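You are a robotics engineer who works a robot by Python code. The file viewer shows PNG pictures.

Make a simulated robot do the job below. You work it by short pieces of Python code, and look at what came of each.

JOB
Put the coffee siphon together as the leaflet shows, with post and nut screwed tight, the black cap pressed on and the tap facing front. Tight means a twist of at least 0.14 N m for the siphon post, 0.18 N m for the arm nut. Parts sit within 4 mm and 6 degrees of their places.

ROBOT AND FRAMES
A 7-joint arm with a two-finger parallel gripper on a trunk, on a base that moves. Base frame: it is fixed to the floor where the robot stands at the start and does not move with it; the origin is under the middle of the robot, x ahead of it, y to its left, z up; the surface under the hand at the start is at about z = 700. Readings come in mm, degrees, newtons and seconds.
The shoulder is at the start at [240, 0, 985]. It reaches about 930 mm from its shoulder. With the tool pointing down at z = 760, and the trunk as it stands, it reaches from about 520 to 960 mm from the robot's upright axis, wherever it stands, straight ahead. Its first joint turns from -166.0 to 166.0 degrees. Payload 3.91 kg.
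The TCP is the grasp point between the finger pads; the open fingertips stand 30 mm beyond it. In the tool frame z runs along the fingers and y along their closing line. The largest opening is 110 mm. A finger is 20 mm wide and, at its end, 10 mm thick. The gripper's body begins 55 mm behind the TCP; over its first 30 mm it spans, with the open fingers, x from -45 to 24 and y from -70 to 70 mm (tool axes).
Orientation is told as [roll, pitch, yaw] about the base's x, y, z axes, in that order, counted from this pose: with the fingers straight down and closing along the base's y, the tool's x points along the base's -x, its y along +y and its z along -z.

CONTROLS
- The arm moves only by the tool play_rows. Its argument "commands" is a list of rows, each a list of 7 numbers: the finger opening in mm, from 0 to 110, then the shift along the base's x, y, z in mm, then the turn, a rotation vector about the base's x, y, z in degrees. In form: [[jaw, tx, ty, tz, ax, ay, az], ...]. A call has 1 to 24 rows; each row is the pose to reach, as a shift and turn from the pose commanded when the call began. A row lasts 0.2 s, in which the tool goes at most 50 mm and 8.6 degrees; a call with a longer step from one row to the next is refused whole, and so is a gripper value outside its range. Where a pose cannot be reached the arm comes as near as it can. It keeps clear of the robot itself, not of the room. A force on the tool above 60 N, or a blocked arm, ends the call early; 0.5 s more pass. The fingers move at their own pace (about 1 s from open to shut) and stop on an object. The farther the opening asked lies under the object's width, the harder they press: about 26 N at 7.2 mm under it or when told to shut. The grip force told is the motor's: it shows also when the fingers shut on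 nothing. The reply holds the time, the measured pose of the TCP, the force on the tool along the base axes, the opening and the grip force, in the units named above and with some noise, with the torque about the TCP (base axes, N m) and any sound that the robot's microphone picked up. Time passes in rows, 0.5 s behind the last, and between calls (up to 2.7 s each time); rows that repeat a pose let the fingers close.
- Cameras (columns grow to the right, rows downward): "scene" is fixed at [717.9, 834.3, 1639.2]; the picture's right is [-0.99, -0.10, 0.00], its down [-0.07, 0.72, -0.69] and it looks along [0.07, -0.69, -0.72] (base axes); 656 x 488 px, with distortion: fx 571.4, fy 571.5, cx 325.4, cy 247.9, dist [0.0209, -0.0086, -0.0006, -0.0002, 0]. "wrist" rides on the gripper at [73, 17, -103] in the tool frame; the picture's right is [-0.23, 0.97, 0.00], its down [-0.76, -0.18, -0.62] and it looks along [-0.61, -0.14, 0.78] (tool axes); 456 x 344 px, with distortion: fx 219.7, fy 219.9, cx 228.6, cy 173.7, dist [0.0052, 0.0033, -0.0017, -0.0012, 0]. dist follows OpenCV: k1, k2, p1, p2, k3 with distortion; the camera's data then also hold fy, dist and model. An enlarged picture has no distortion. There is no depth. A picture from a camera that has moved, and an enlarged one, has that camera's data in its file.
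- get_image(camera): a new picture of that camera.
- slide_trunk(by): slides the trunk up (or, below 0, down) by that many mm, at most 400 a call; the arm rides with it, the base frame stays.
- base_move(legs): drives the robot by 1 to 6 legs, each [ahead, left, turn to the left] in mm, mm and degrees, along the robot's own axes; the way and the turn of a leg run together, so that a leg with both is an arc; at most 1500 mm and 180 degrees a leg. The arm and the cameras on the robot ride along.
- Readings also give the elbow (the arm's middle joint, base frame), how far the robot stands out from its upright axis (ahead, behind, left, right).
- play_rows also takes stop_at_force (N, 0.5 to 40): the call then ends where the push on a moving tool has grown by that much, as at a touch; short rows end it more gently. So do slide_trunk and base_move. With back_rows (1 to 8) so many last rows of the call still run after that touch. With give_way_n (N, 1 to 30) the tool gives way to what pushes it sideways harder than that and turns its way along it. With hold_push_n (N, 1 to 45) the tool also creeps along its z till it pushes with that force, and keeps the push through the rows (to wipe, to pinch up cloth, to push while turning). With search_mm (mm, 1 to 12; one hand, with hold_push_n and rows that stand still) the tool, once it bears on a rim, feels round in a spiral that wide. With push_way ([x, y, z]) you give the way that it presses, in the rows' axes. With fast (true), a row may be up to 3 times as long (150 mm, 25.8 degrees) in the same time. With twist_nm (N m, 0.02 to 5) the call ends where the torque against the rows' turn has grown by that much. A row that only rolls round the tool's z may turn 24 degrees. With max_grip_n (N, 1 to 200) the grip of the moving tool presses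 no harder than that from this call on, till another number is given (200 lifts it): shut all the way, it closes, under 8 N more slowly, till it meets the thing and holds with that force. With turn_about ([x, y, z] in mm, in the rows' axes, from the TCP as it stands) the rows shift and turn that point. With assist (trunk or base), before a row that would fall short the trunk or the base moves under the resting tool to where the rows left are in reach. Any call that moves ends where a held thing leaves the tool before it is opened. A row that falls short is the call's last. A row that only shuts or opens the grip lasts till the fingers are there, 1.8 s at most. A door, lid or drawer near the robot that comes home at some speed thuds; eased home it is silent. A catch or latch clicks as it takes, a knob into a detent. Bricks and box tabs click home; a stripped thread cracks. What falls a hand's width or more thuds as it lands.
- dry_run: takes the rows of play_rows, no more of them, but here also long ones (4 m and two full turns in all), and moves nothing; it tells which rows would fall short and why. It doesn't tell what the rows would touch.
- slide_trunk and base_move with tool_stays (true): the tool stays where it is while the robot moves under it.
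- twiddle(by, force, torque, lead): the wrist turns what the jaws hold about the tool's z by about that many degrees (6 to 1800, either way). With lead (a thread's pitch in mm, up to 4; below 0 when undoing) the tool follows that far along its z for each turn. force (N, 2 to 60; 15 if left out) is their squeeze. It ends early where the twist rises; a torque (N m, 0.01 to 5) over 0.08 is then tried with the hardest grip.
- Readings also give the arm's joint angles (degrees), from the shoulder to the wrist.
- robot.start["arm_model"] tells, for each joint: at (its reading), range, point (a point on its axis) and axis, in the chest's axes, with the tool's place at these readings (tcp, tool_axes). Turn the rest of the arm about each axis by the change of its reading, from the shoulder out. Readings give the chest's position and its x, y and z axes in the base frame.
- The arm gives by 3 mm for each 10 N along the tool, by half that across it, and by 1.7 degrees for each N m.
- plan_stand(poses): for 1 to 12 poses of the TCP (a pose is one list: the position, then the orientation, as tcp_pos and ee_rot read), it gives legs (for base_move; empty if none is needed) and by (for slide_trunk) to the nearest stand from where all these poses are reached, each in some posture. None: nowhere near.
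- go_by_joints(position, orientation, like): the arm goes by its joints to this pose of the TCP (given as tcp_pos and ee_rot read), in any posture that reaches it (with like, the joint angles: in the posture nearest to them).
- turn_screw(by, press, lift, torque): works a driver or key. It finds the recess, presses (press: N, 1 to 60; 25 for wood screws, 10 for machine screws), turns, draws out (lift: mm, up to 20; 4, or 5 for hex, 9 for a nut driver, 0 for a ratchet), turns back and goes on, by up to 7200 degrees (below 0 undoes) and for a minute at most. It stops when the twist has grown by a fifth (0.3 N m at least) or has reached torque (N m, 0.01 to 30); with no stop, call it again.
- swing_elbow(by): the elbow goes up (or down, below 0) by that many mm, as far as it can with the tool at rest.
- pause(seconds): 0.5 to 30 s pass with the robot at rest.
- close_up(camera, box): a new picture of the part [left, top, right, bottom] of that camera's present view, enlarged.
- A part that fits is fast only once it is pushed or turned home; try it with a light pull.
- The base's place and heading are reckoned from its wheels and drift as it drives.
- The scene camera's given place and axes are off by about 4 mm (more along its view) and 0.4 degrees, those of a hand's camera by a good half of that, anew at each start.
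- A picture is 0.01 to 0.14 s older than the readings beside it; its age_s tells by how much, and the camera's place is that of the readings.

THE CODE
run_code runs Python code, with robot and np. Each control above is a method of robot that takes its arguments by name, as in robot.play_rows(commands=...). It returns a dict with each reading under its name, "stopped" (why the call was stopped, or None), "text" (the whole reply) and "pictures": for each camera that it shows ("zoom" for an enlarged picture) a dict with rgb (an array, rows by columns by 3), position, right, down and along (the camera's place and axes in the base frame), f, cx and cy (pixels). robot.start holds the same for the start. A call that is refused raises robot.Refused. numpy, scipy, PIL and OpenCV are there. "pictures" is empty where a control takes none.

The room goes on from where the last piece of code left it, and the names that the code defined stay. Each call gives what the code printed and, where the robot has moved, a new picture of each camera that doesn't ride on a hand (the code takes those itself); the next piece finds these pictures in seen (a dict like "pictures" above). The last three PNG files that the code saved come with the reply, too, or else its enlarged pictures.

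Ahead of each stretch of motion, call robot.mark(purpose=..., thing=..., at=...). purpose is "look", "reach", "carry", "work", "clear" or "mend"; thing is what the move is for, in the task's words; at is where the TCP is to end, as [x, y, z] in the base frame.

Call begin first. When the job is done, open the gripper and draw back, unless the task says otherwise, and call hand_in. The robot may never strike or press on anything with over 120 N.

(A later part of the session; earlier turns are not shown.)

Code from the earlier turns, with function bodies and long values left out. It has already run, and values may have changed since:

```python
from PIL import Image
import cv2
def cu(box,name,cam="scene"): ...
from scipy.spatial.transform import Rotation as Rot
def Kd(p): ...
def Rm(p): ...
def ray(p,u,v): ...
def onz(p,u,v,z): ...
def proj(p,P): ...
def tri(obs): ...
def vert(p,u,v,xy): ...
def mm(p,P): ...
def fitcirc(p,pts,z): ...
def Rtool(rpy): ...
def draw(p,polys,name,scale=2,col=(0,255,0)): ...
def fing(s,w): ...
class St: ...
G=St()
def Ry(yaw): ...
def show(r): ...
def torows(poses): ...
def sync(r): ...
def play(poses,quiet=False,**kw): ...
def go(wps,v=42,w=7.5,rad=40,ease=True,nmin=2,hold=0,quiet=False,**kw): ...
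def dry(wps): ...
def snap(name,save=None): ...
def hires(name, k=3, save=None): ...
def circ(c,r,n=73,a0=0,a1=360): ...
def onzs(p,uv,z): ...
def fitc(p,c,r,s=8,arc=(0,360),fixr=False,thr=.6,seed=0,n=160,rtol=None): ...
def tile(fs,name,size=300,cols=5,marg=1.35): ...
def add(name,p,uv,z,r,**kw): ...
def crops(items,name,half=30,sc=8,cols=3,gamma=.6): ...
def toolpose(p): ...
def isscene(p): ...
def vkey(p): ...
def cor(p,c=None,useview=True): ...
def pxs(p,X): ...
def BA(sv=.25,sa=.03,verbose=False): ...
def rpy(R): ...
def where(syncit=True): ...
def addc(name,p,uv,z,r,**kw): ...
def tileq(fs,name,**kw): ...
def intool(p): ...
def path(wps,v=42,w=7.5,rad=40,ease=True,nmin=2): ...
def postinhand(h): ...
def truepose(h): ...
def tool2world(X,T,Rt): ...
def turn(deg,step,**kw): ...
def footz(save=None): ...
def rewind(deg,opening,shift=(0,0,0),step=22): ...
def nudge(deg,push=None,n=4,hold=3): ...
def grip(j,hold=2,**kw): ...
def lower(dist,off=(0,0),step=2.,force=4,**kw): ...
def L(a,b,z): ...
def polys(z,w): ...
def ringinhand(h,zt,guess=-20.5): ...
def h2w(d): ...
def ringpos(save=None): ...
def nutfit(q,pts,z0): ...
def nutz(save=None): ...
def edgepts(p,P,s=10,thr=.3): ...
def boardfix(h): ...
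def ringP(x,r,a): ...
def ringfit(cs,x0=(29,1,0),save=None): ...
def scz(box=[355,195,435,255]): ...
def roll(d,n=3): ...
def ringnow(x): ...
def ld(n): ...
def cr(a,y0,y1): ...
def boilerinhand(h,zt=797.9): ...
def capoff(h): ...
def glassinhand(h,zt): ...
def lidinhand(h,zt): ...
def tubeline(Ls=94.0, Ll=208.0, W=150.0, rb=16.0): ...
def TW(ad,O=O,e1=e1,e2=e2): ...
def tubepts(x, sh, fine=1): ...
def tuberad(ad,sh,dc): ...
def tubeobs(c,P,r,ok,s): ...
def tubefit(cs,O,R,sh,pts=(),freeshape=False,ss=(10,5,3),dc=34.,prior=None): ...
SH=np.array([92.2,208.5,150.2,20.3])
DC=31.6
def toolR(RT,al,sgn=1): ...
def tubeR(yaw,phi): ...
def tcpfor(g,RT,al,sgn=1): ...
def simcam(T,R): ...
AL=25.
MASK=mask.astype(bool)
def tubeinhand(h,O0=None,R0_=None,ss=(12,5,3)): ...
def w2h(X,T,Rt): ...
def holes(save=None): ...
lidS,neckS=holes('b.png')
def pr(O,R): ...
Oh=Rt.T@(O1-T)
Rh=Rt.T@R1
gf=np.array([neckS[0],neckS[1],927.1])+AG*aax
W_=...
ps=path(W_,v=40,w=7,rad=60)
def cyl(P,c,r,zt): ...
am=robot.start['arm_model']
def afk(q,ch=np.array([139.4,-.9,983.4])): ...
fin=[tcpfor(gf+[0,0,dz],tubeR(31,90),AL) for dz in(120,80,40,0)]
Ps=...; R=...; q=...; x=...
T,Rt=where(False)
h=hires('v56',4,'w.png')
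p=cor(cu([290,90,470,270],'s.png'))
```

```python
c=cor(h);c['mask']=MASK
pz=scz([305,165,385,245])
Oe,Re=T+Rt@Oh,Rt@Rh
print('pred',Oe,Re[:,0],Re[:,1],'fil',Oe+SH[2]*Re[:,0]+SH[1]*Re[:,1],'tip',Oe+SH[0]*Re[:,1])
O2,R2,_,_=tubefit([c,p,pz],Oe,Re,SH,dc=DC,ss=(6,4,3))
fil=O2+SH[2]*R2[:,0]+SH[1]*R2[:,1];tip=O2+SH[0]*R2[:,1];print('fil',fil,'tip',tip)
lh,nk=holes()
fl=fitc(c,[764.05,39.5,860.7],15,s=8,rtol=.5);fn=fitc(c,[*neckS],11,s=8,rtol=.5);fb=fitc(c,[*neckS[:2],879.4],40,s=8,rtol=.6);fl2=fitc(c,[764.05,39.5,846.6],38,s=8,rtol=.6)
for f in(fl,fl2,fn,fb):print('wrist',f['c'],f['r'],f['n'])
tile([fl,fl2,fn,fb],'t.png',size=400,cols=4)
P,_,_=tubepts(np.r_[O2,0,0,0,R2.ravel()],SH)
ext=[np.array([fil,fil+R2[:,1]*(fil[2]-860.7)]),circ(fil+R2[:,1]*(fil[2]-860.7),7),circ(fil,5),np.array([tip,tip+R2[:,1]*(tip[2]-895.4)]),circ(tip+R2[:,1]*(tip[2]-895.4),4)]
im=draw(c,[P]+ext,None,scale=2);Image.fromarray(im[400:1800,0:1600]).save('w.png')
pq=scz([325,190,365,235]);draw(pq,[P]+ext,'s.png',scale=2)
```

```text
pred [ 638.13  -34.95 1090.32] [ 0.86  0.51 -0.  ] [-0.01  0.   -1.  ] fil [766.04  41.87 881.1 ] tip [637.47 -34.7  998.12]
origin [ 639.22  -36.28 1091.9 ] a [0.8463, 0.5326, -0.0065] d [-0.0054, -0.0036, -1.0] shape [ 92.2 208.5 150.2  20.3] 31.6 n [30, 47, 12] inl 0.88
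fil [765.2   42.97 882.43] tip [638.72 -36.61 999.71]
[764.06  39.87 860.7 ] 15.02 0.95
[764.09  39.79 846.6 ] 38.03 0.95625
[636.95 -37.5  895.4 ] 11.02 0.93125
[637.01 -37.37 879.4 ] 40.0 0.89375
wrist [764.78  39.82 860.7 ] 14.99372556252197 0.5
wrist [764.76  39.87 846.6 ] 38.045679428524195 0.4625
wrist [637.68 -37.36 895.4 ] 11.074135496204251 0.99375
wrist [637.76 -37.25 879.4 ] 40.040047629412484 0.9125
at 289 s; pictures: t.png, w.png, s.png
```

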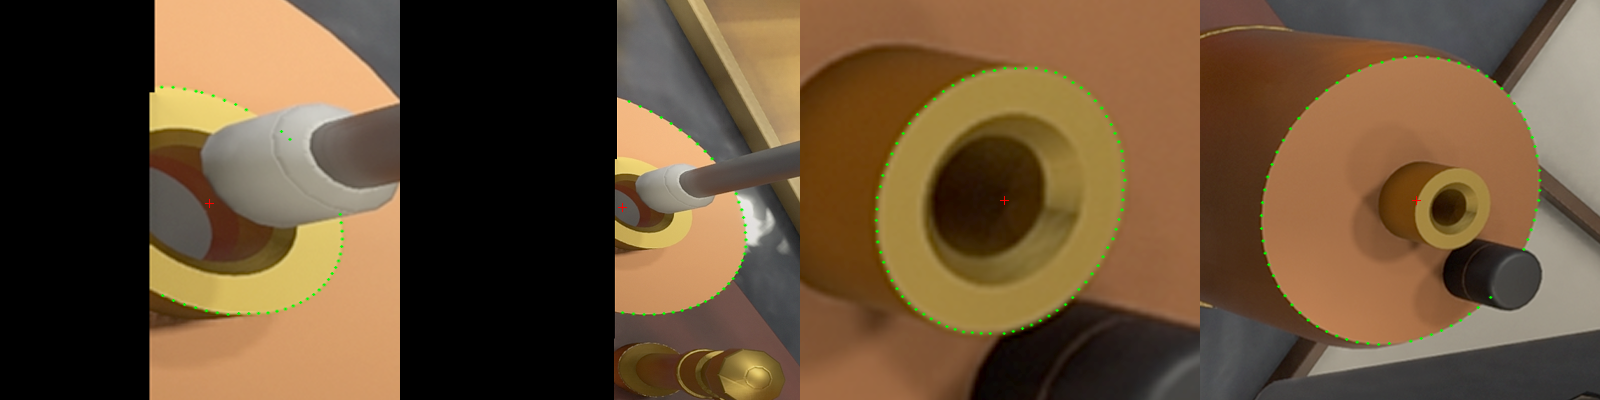

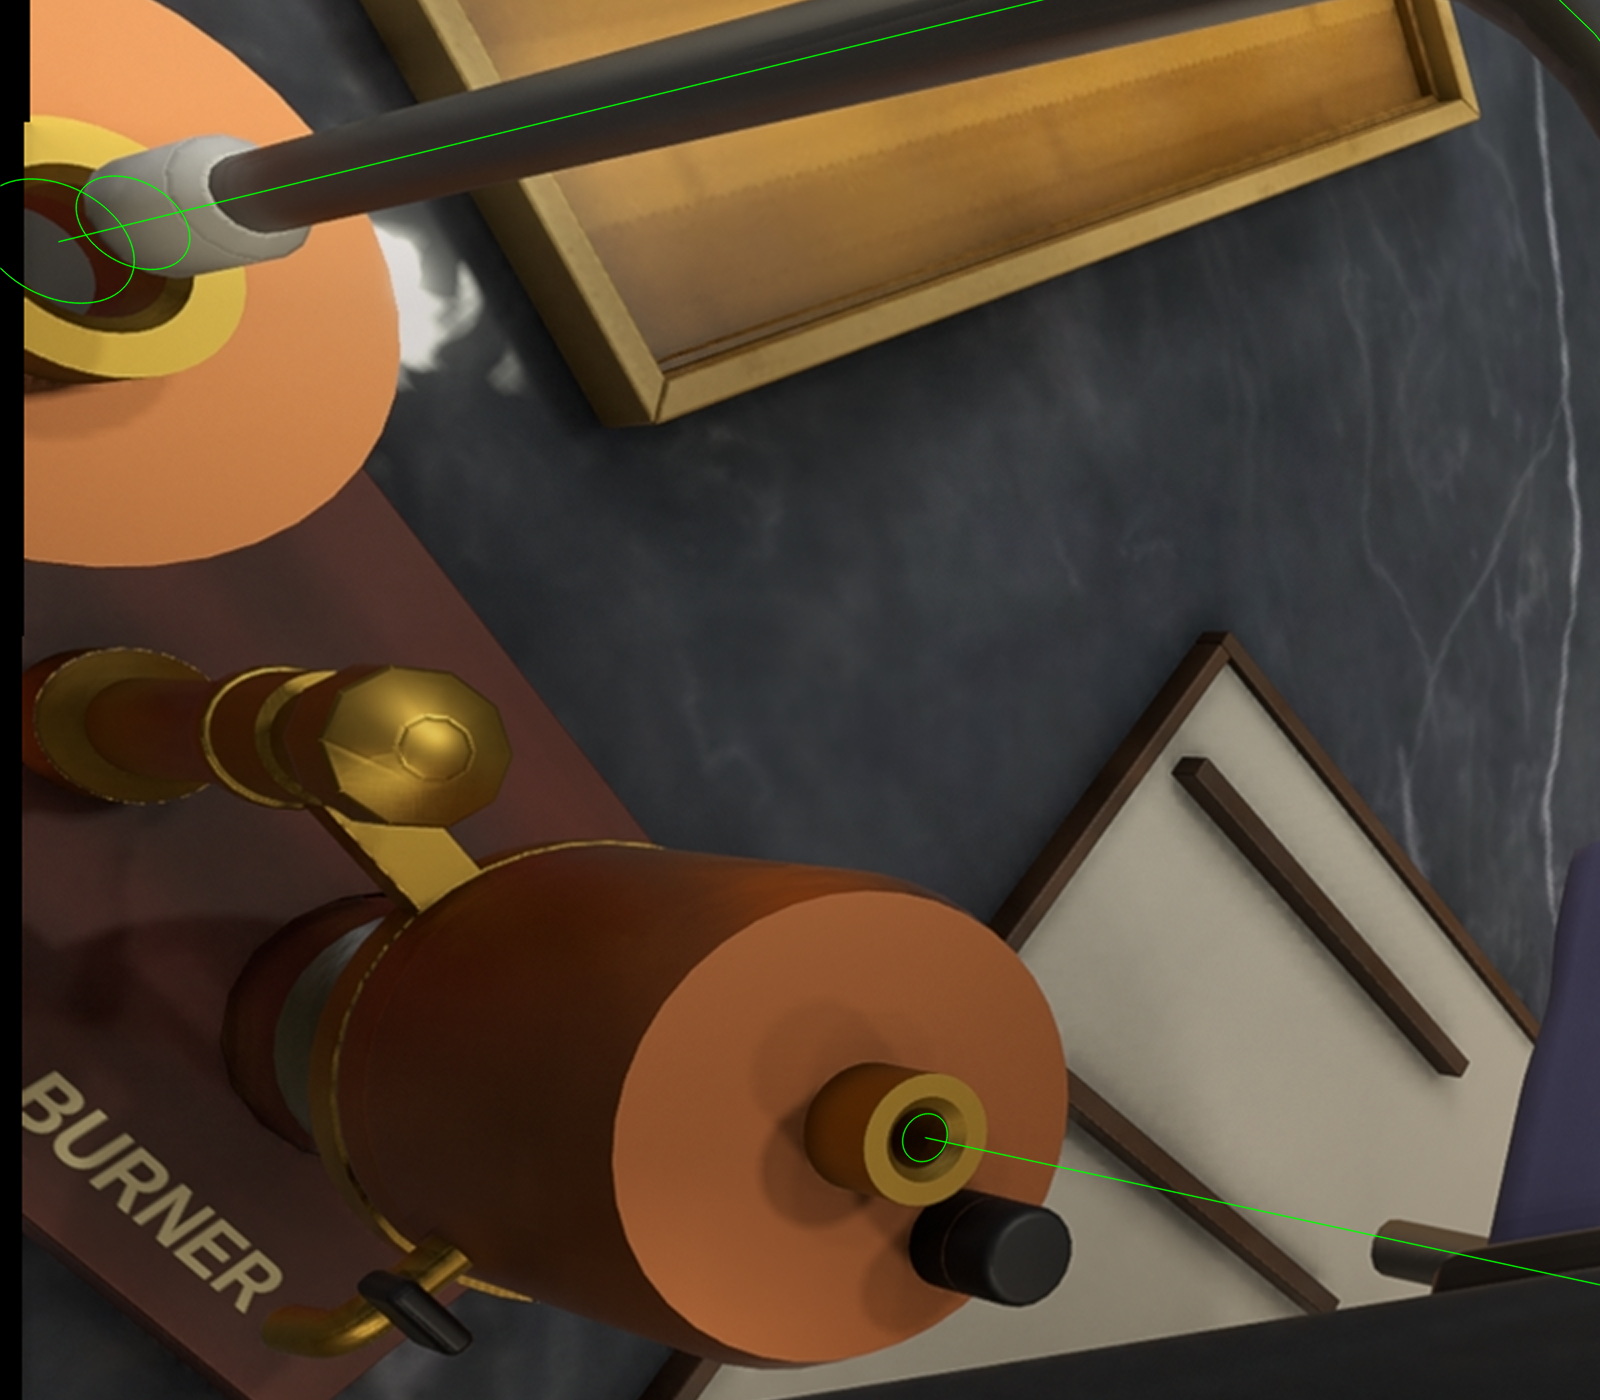

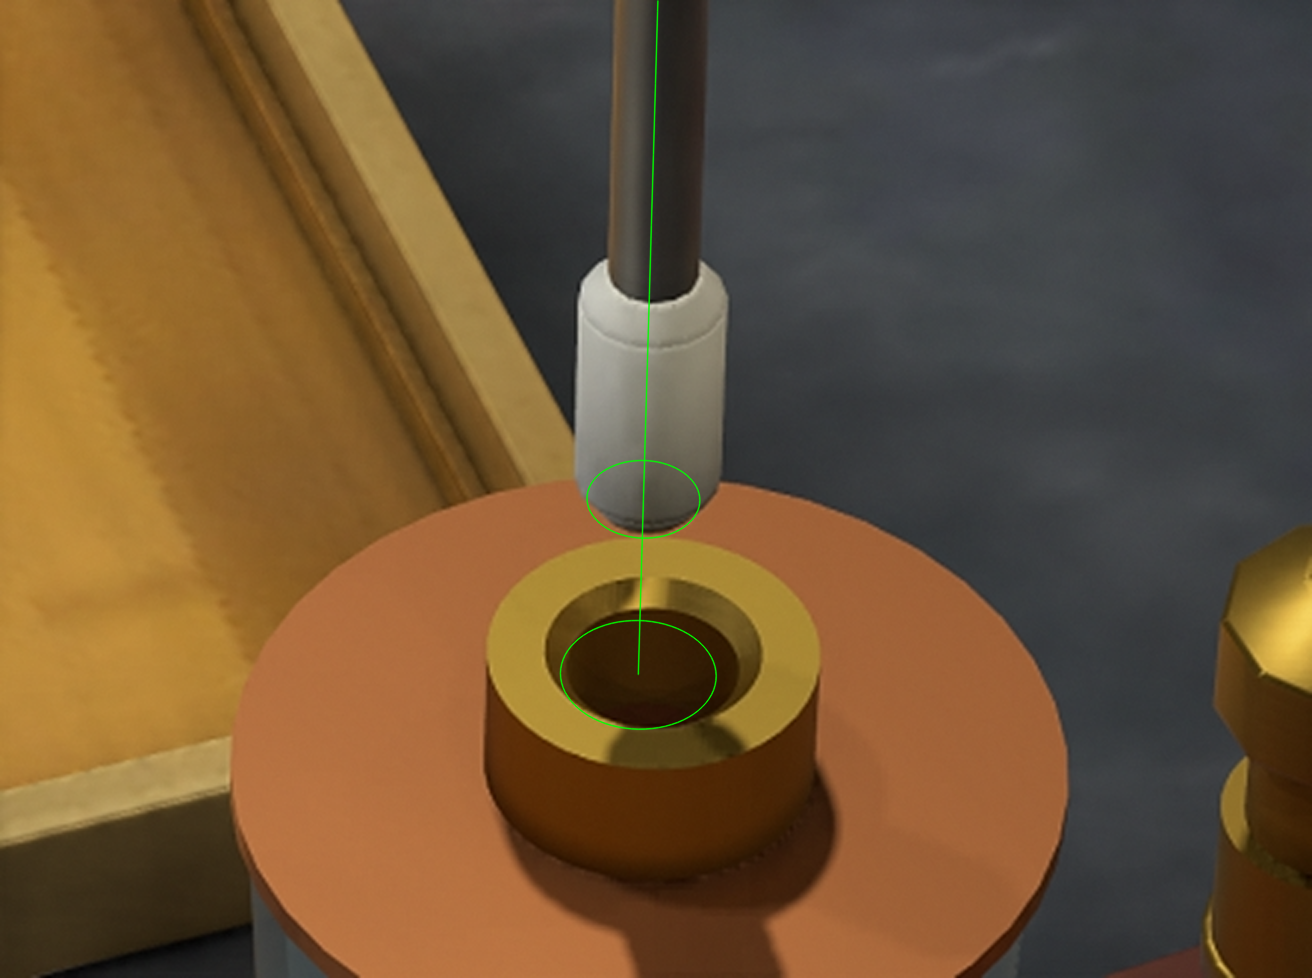

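```python
c2=dict(c);c2['position']=c['position']-np.array([.73,.05,0])
O2,R2,_,_=tubefit([c2,p,pz],Oe,Re,SH,dc=DC,ss=(6,4,3))
fil=O2+SH[2]*R2[:,0]+SH[1]*R2[:,1];tip=O2+SH[0]*R2[:,1];print('fil',fil,'tip',tip)
# silhouette fit of the filter as a solid of revolution
from scipy.spatial import ConvexHull
def hull(cam,X,prof):
    Pp=np.vstack([circ(X+[0,0,z],r) for z,r in prof]);uv=proj(cam,Pp);return uv[ConvexHull(uv).vertices]
prof=[(0,4),(4,6.5),(24,6.5),(27,4)]
def ov(cam,X,prof,ctr,half,size=700):
    s=size/(2*half);M=np.array([[s,0,size/2-s*ctr[0]],[0,s,size/2-s*ctr[1]]])
    im=cv2.warpAffine(cam['rgb'],M,(size,size),flags=cv2.INTER_CUBIC)
    for z,r in prof:
        uv=proj(cam,circ(X+[0,0,z],r))@M[:,:2].T+M[:,2];cv2.polylines(im,[np.round(uv*16).astype(np.int32)],True,(0,255,0),1,cv2.LINE_AA,4)
    return im,M
a1,M1=ov(c2,fil,prof,proj(c2,fil+[0,0,12])[0],80);a2,M2=ov(pq,fil,prof,proj(pq,fil+[0,0,12])[0],95)
Image.fromarray(np.hstack([a1,a2])).save('t.png')
```

```text
origin [ 639.23  -37.81 1090.52] a [0.8473, 0.5311, -0.0064] d [-0.0058, -0.0028, -1.0] shape [ 92.2 208.5 150.2  20.3] 31.6 n [34, 47, 12] inl 0.88
fil [765.28  41.37 881.07] tip [638.69 -38.07 998.33]
at 289 s; pictures: t.png
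```

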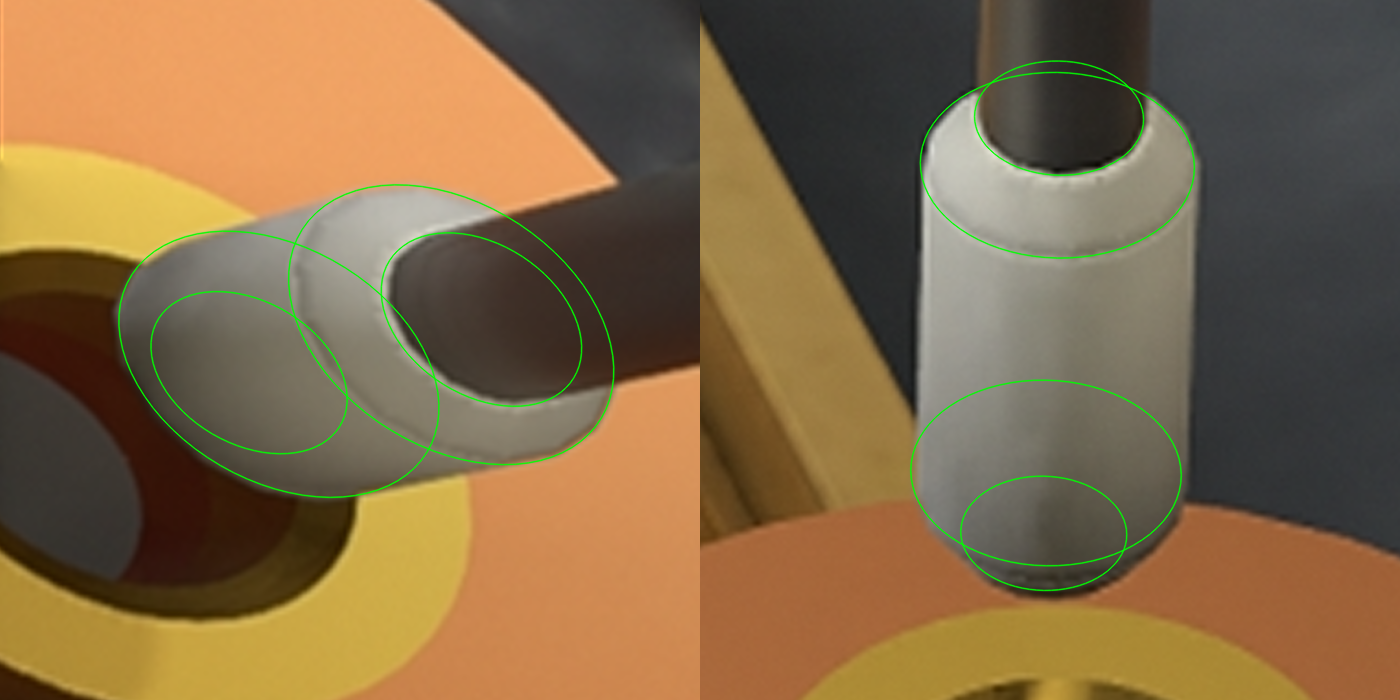

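```python
p0=G.p.copy();off=np.array([-1.0,-1.3,0])
robot.mark(purpose="carry",thing="siphon tube",at=(p0+off+[0,0,-90]).round(1).tolist())
zs=np.r_[4,8,12,16,20,24,28,32,36,40,45,50,55,60,65,70,75,80,85,88,90]
ps=[(p0+off*min(1,(i+1)/2)+[0,0,-z],G.R.copy(),0.) for i,z in enumerate(zs)]
r=play(ps+[ps[-1]]*2,stop_at_force=4)
T,Rt=where(False)
h=hires('v57',4,'w.png')
p=cor(cu([300,130,460,290],'s.png'))
```

```text
t 293.9 tcp [696.6, 21.8, 1007.2] rot [65.0, 0.1, -149.2] F [-0.2, 0.1, -0.6] M [-0.02, 0.03, -0.03] w 6.7 gf 25.3 stopped: None
   j [-74.9, 67.9, 56.1, 120.7, 73.2, 67.7, -71.9] elbow [356.1, 322.6, 865.3] chest [139.0, 0.4, 984.7] base [0.7, -1.3, -0.1]
   >> ['mean force: [0.14, -0.35, -0.54]', "joints allow a turn about the tool's z of: [240.0, -140.0]"]
cam-derived tcp [ 696.92   20.69 1007.05] rpy [  64.9     0.07 -149.11] | minus cmd [ 0.73  0.55 -1.14] [ 0.12 -0.01 -0.11]
at 294 s; pictures: scene, w.png, s.png
```

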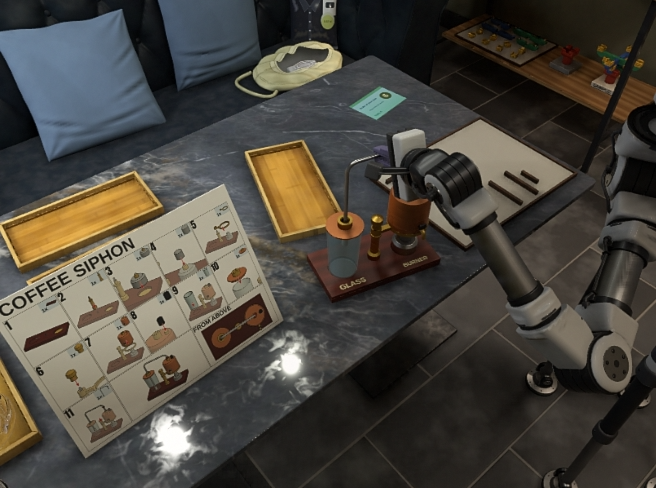

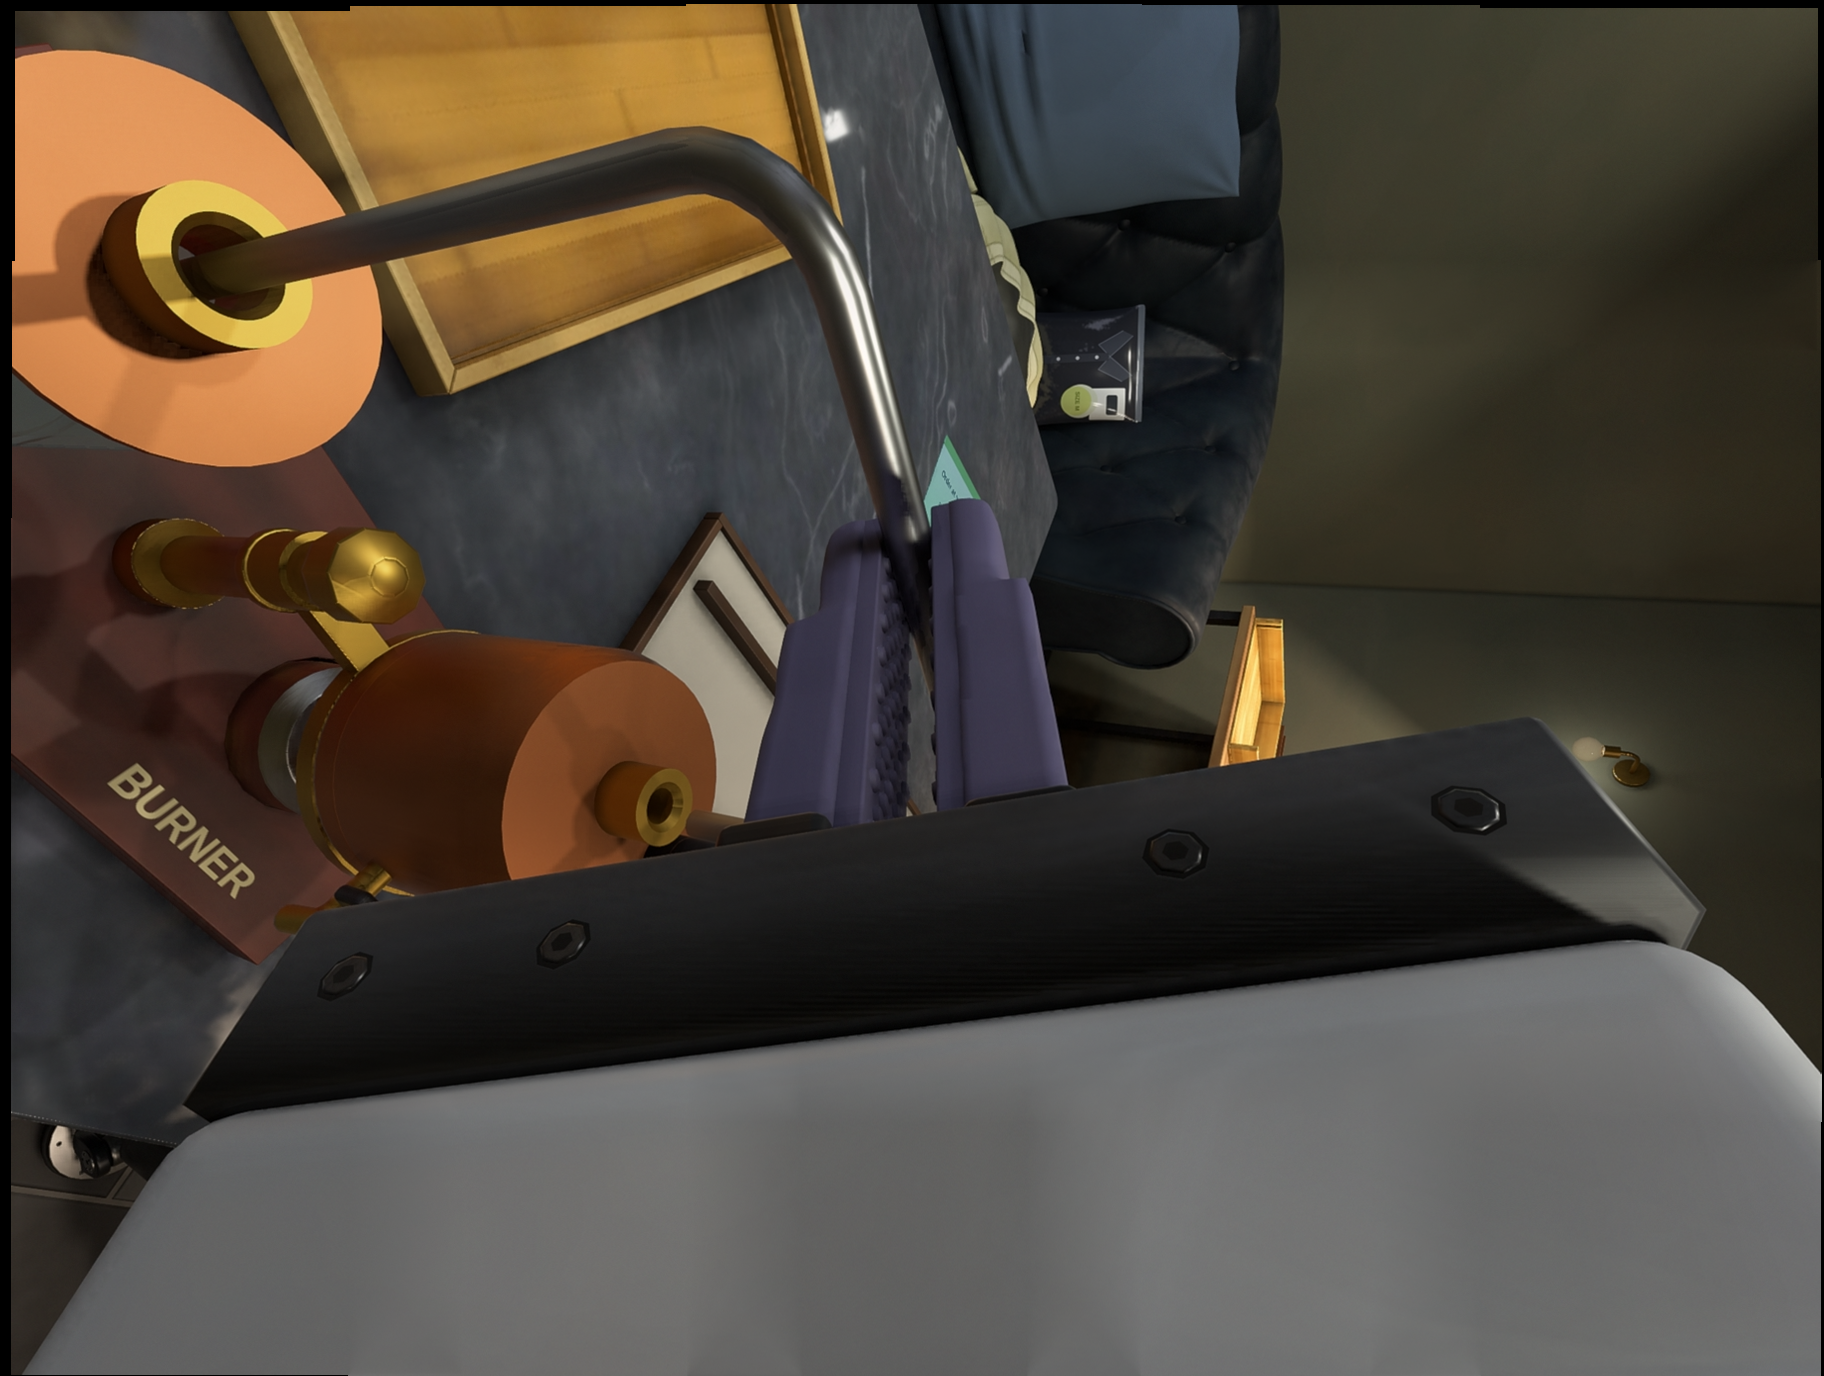

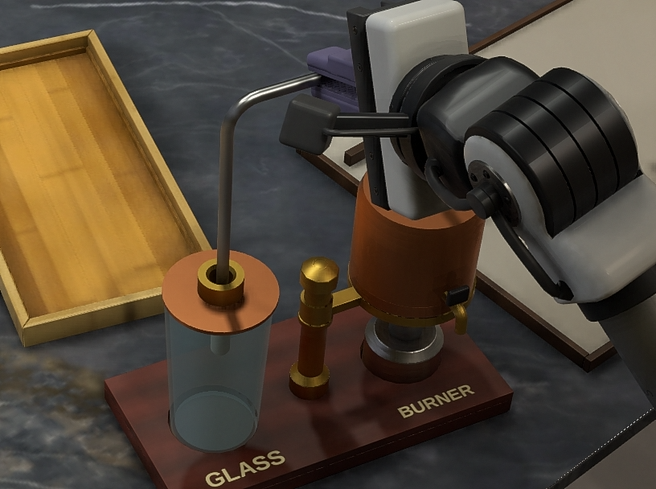

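```python
c=cor(h);c['mask']=MASK
fl=fitc(c,[764.05,39.85,860.7],15,s=8,rtol=.5);fn=fitc(c,[*neckS],11,s=6,rtol=.5);fb=fitc(c,[*neckS[:2],879.4],40,s=8,rtol=.6);fl2=fitc(c,[764.05,39.85,846.6],38,s=8,rtol=.6)
for f in(fl,fl2,fn,fb):print('wrist',f['c'],f['r'],f['n'])
dd=np.mean([fl['c'][:2]-[764.06,39.85],fl2['c'][:2]-[764.06,39.85],fn['c'][:2]-[636.95,-37.5],fb['c'][:2]-[637,-37.4]],0);print(dd)
c2=dict(c);c2['position']=c['position']-np.r_[dd,0]
Oe,Re=T+Rt@Oh-np.r_[dd,0],Rt@Rh
print('pred',Oe,Re[:,0],Re[:,1],'fil',Oe+SH[2]*Re[:,0]+SH[1]*Re[:,1],'tip',Oe+SH[0]*Re[:,1])
pz=scz([320,140,400,230])
O3,R3,_,_=tubefit([c2,pz],Oe,Re,SH,dc=DC,ss=(6,4,3))
print('tip',O3+SH[0]*R3[:,1])
def ovs(cam,polys,ctr,half,size=800):
    s=size/(2*half);M=np.array([[s,0,size/2-s*ctr[0]],[0,s,size/2-s*ctr[1]]])
    im=cv2.warpAffine(cam['rgb'],M,(size,size),flags=cv2.INTER_CUBIC);im=(255*(im/255.)**.7).astype(np.uint8)
    for Pp,col in polys:
        uv=proj(cam,Pp)@M[:,:2].T+M[:,2];cv2.polylines(im,[np.round(uv*16).astype(np.int32)],False,col,1,cv2.LINE_AA,4)
    return im,M
def sl(O,R,col):
    t_=O+SH[0]*R[:,1];b=t_+R[:,1]*(t_[2]-895.4);return [(circ(t_,4),col),(circ(b,4),col),(np.array([O,b]),col)]
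a1,M1=ovs(c2,sl(Oe,Re,(0,255,0))+sl(O3,R3,(0,200,255)),[690,812],60)
a2,_=ovs(c2,[],[690,812],60)
Image.fromarray(np.hstack([a1,a2])).save('t.png')
print(onz(robot.start['pictures']['scene'],185,487,700) if 0 else '')
```

```text
wrist [764.78  38.77 860.7 ] 14.99623018638067 0.91875
wrist [764.77  38.67 846.6 ] 37.99412754506856 0.7
wrist [637.86 -38.04 895.4 ] 11.084589962109034 0.95
wrist [638.05 -37.88 879.4 ] 39.94096729158806 0.6125
[ 0.85 -0.82]
pred [634.53 -36.15 999.22] [ 0.86  0.51 -0.  ] [-0.01  0.   -1.  ] fil [762.46  40.67 790.02] tip [633.88 -35.91 907.02]
origin [634.71 -36.48 999.34] a [0.8592, 0.5116, -0.0049] d [-0.0059, 0.0004, -1.0] shape [ 92.2 208.5 150.2  20.3] 31.6 n [29, 34] inl 0.96
tip [634.16 -36.44 907.14]
at 294 s; pictures: t.png
```

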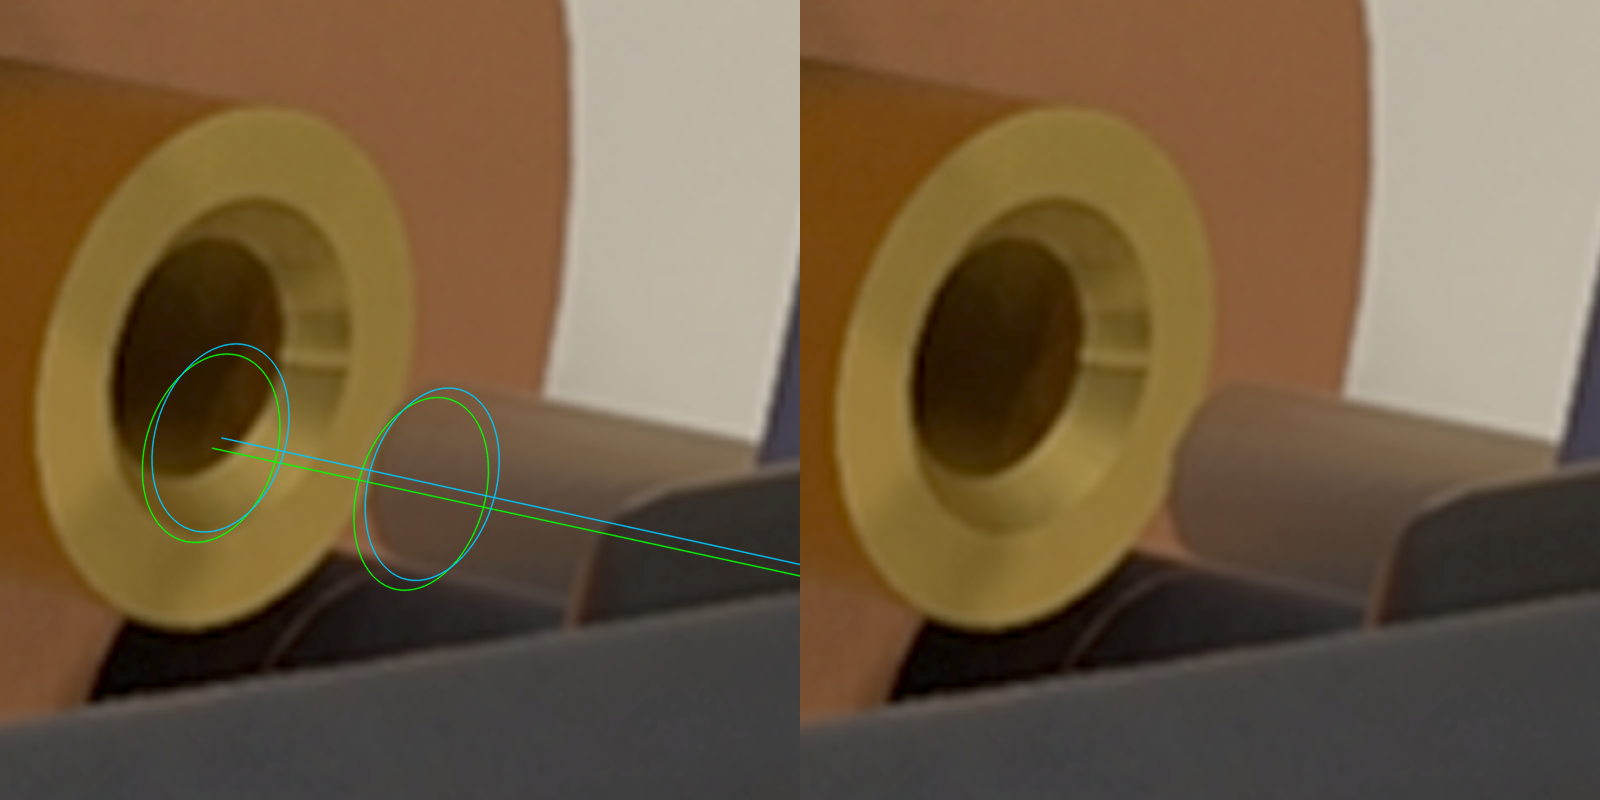

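```python
p0=G.p.copy();off=np.array([2.2,-0.7,0])
robot.mark(purpose="carry",thing="siphon tube",at=(p0+off+[0,0,-73]).round(1).tolist())
zs=np.r_[2,5,8,11,14,17,21,26,31,36,41,46,51,56,60,64,67,69,71,72.5,74,75.5,77]
ps=[(p0+off*min(1,(i+1)/2)+[0,0,-z],G.R.copy(),0.) for i,z in enumerate(zs)]
Rc=G.R.copy()
r=play(ps,stop_at_force=4)
T,Rt=where(False)
print('down',1007.05-T[2])
h=hires('v58',4,'w.png')
p=cor(cu([300,150,460,310],'s.png'))
```

```text
t 298.8 tcp [698.0, 19.5, 936.4] rot [65.0, 0.4, -149.2] F [-1.0, -0.8, 0.8] M [0.0, -0.06, -0.02] w 6.7 gf 26.1 stopped: stopped in row 22: the force on the tool changed by as much as was asked; the commanded pose now lies on the row's line, as far along as the tool got
   j [-78.7, 59.9, 63.9, 122.9, 78.7, 66.3, -66.0] elbow [334.9, 309.8, 816.3] chest [139.0, 0.4, 984.7] base [0.7, -1.3, -0.1]
   >> ["joints allow a turn about the tool's z of: [240.0, -160.0]", "stopped in row 22: the force on the tool changed by as much as was asked; the commanded pose now lies on the row's line, as far along as the tool got"]
cam-derived tcp [698.58  20.29 936.38] rpy [  65.12    0.38 -149.17] | minus cmd [ 0.58  0.79 -0.02] [-0.11 -0.04  0.02]
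down 70.66679648238824
at 299 s; pictures: scene, w.png, s.png
```

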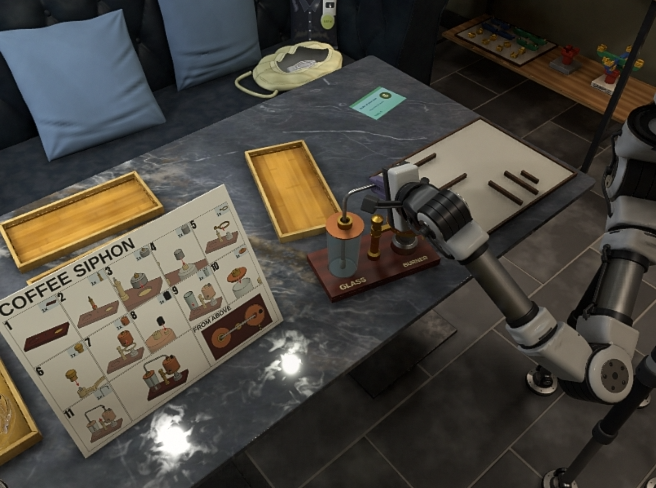

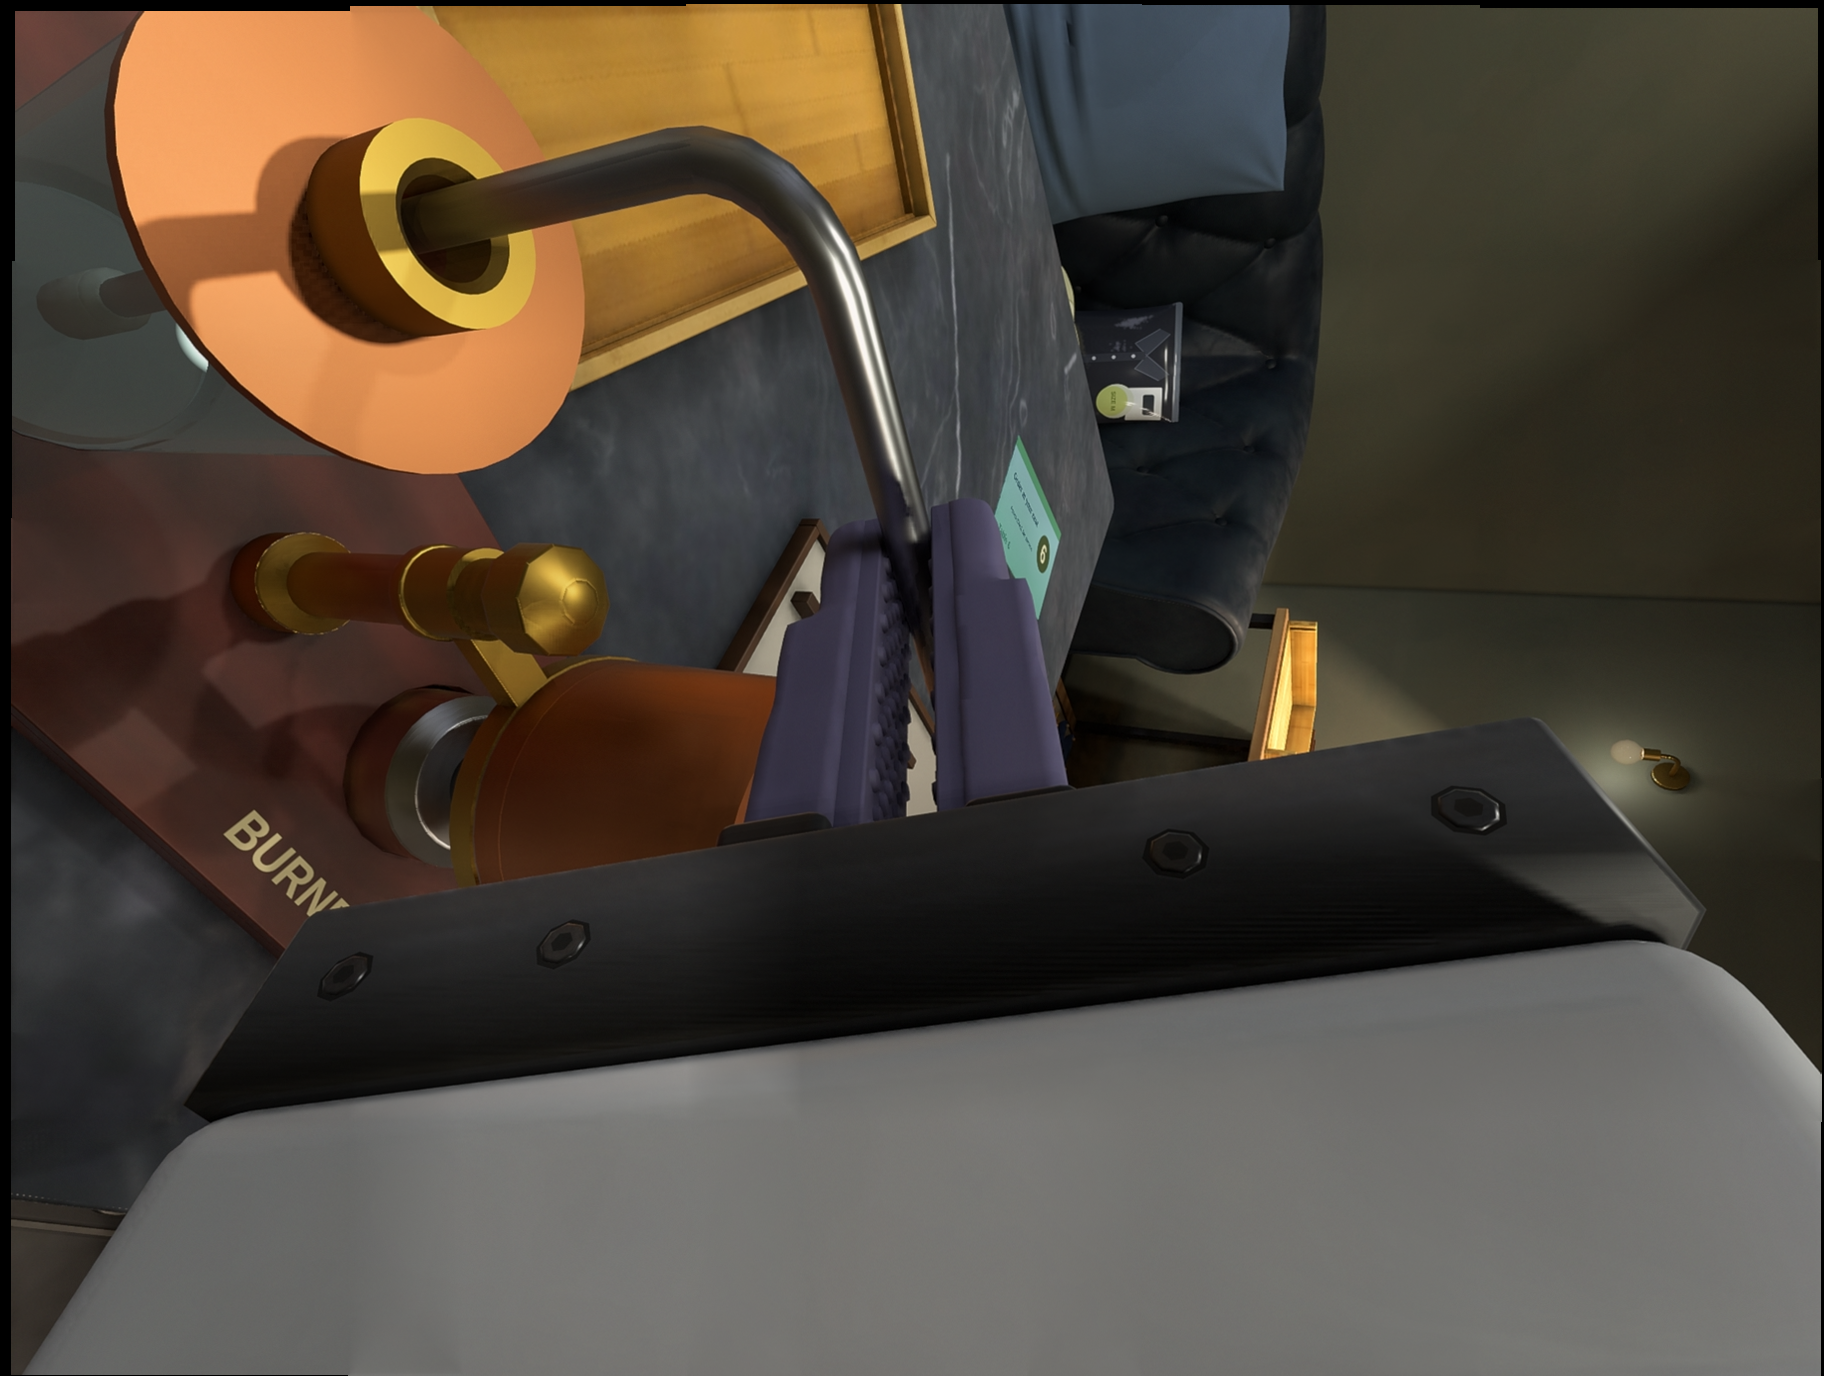

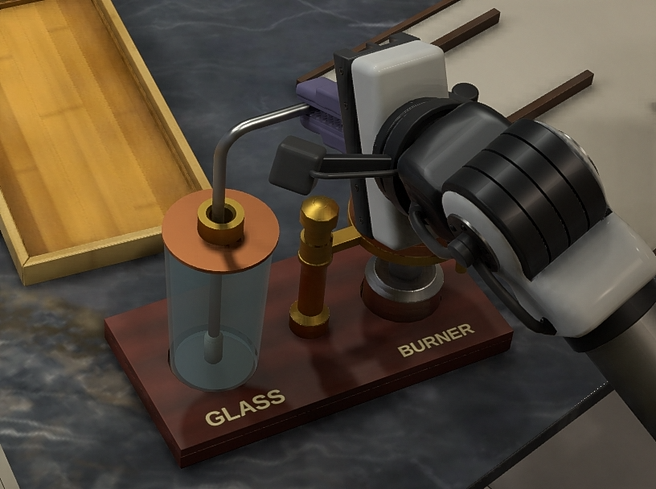

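```python
cu([50,385,130,450],'l1.png');cu([125,335,215,410],'l2.png')
pr_=G.p.copy();zt=G.R[:,2]
Wb=[(pr_-45*zt,G.R.copy(),28),(np.array([545,135,1010.]),G.R.copy(),50)]
print(dry(Wb))
c=cor(h);c['mask']=MASK
O4,R4,_,_=tubefit([c,scz([320,160,400,270])],T+Rt@Oh,Rt@Rh,SH,dc=DC,ss=(6,4,3))
print('collar',O4+DC*R4[:,1],'filter',O4+SH[2]*R4[:,0]+SH[1]*R4[:,1])
```

```text
every row is in reach
origin [636.32 -35.89 929.2 ] a [0.8627, 0.5057, -0.0003] d [-0.001, 0.0011, -1.0] shape [ 92.2 208.5 150.2  20.3] 31.6 n [23, 36] inl 0.94
collar [636.29 -35.85 897.6 ] filter [765.69  40.3  720.66]
at 299 s; pictures: scene, l1.png, l2.png
```

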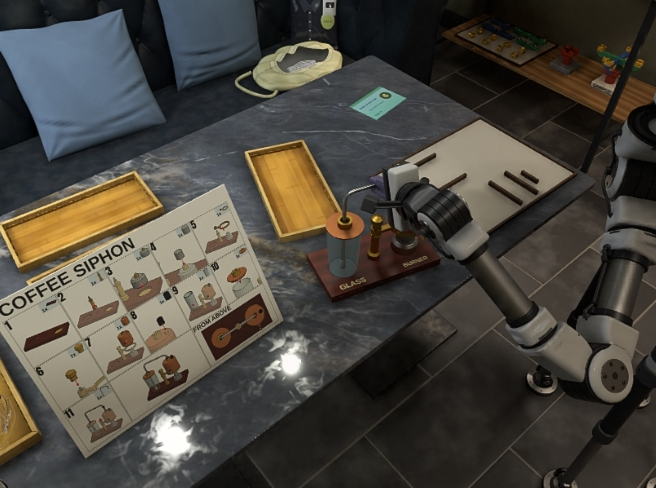

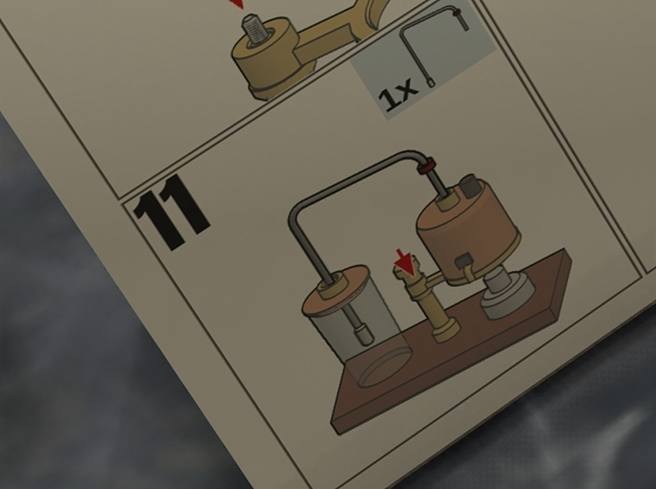

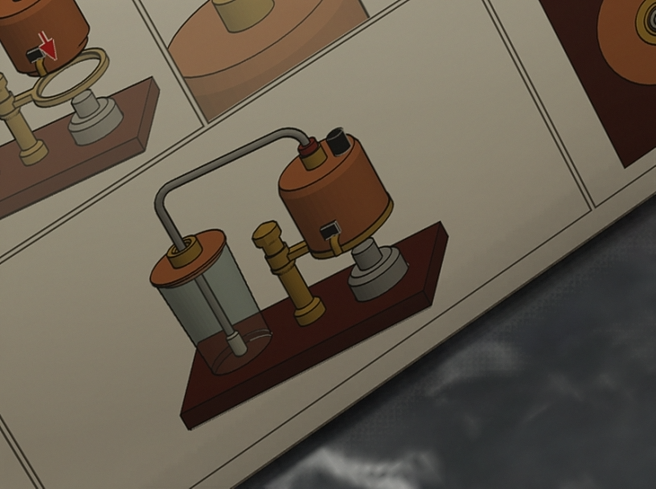

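```python
robot.mark(purpose="clear",thing="siphon tube",at=[545,135,1010])
rel=[(pr_.copy(),G.R.copy(),28.)]*2
G.jaw=28.
back=path(Wb,v=30,w=7,rad=25)
G.jaw=0.
r=play(rel+back+[back[-1]])
T,Rt=where(False)
h=hires('v59',4,'w.png')
p=cor(cu([300,160,460,310],'s.png'))
```

```text
t 301.8 tcp [545.1, 135.8, 1010.2] rot [65.0, 0.4, -149.1] F [0.4, 0.5, -0.3] M [-0.01, 0.0, 0.02] w 49.9 gf 0.0 stopped: None
   j [-99.7, 60.1, 48.9, 128.2, 54.6, 83.6, -62.7] elbow [211.7, 323.6, 823.8] chest [139.0, 0.4, 984.7] base [0.7, -1.3, -0.1]
   >> ["joints allow a turn about the tool's z of: [250.0, -130.0]"]
cam-derived tcp [ 546.46  135.49 1009.17] rpy [  65.11    0.3  -149.  ] | minus cmd [ 1.46  0.49 -0.83] [-0.15  0.02  0.2 ]
at 302 s; pictures: scene, w.png, s.png
```

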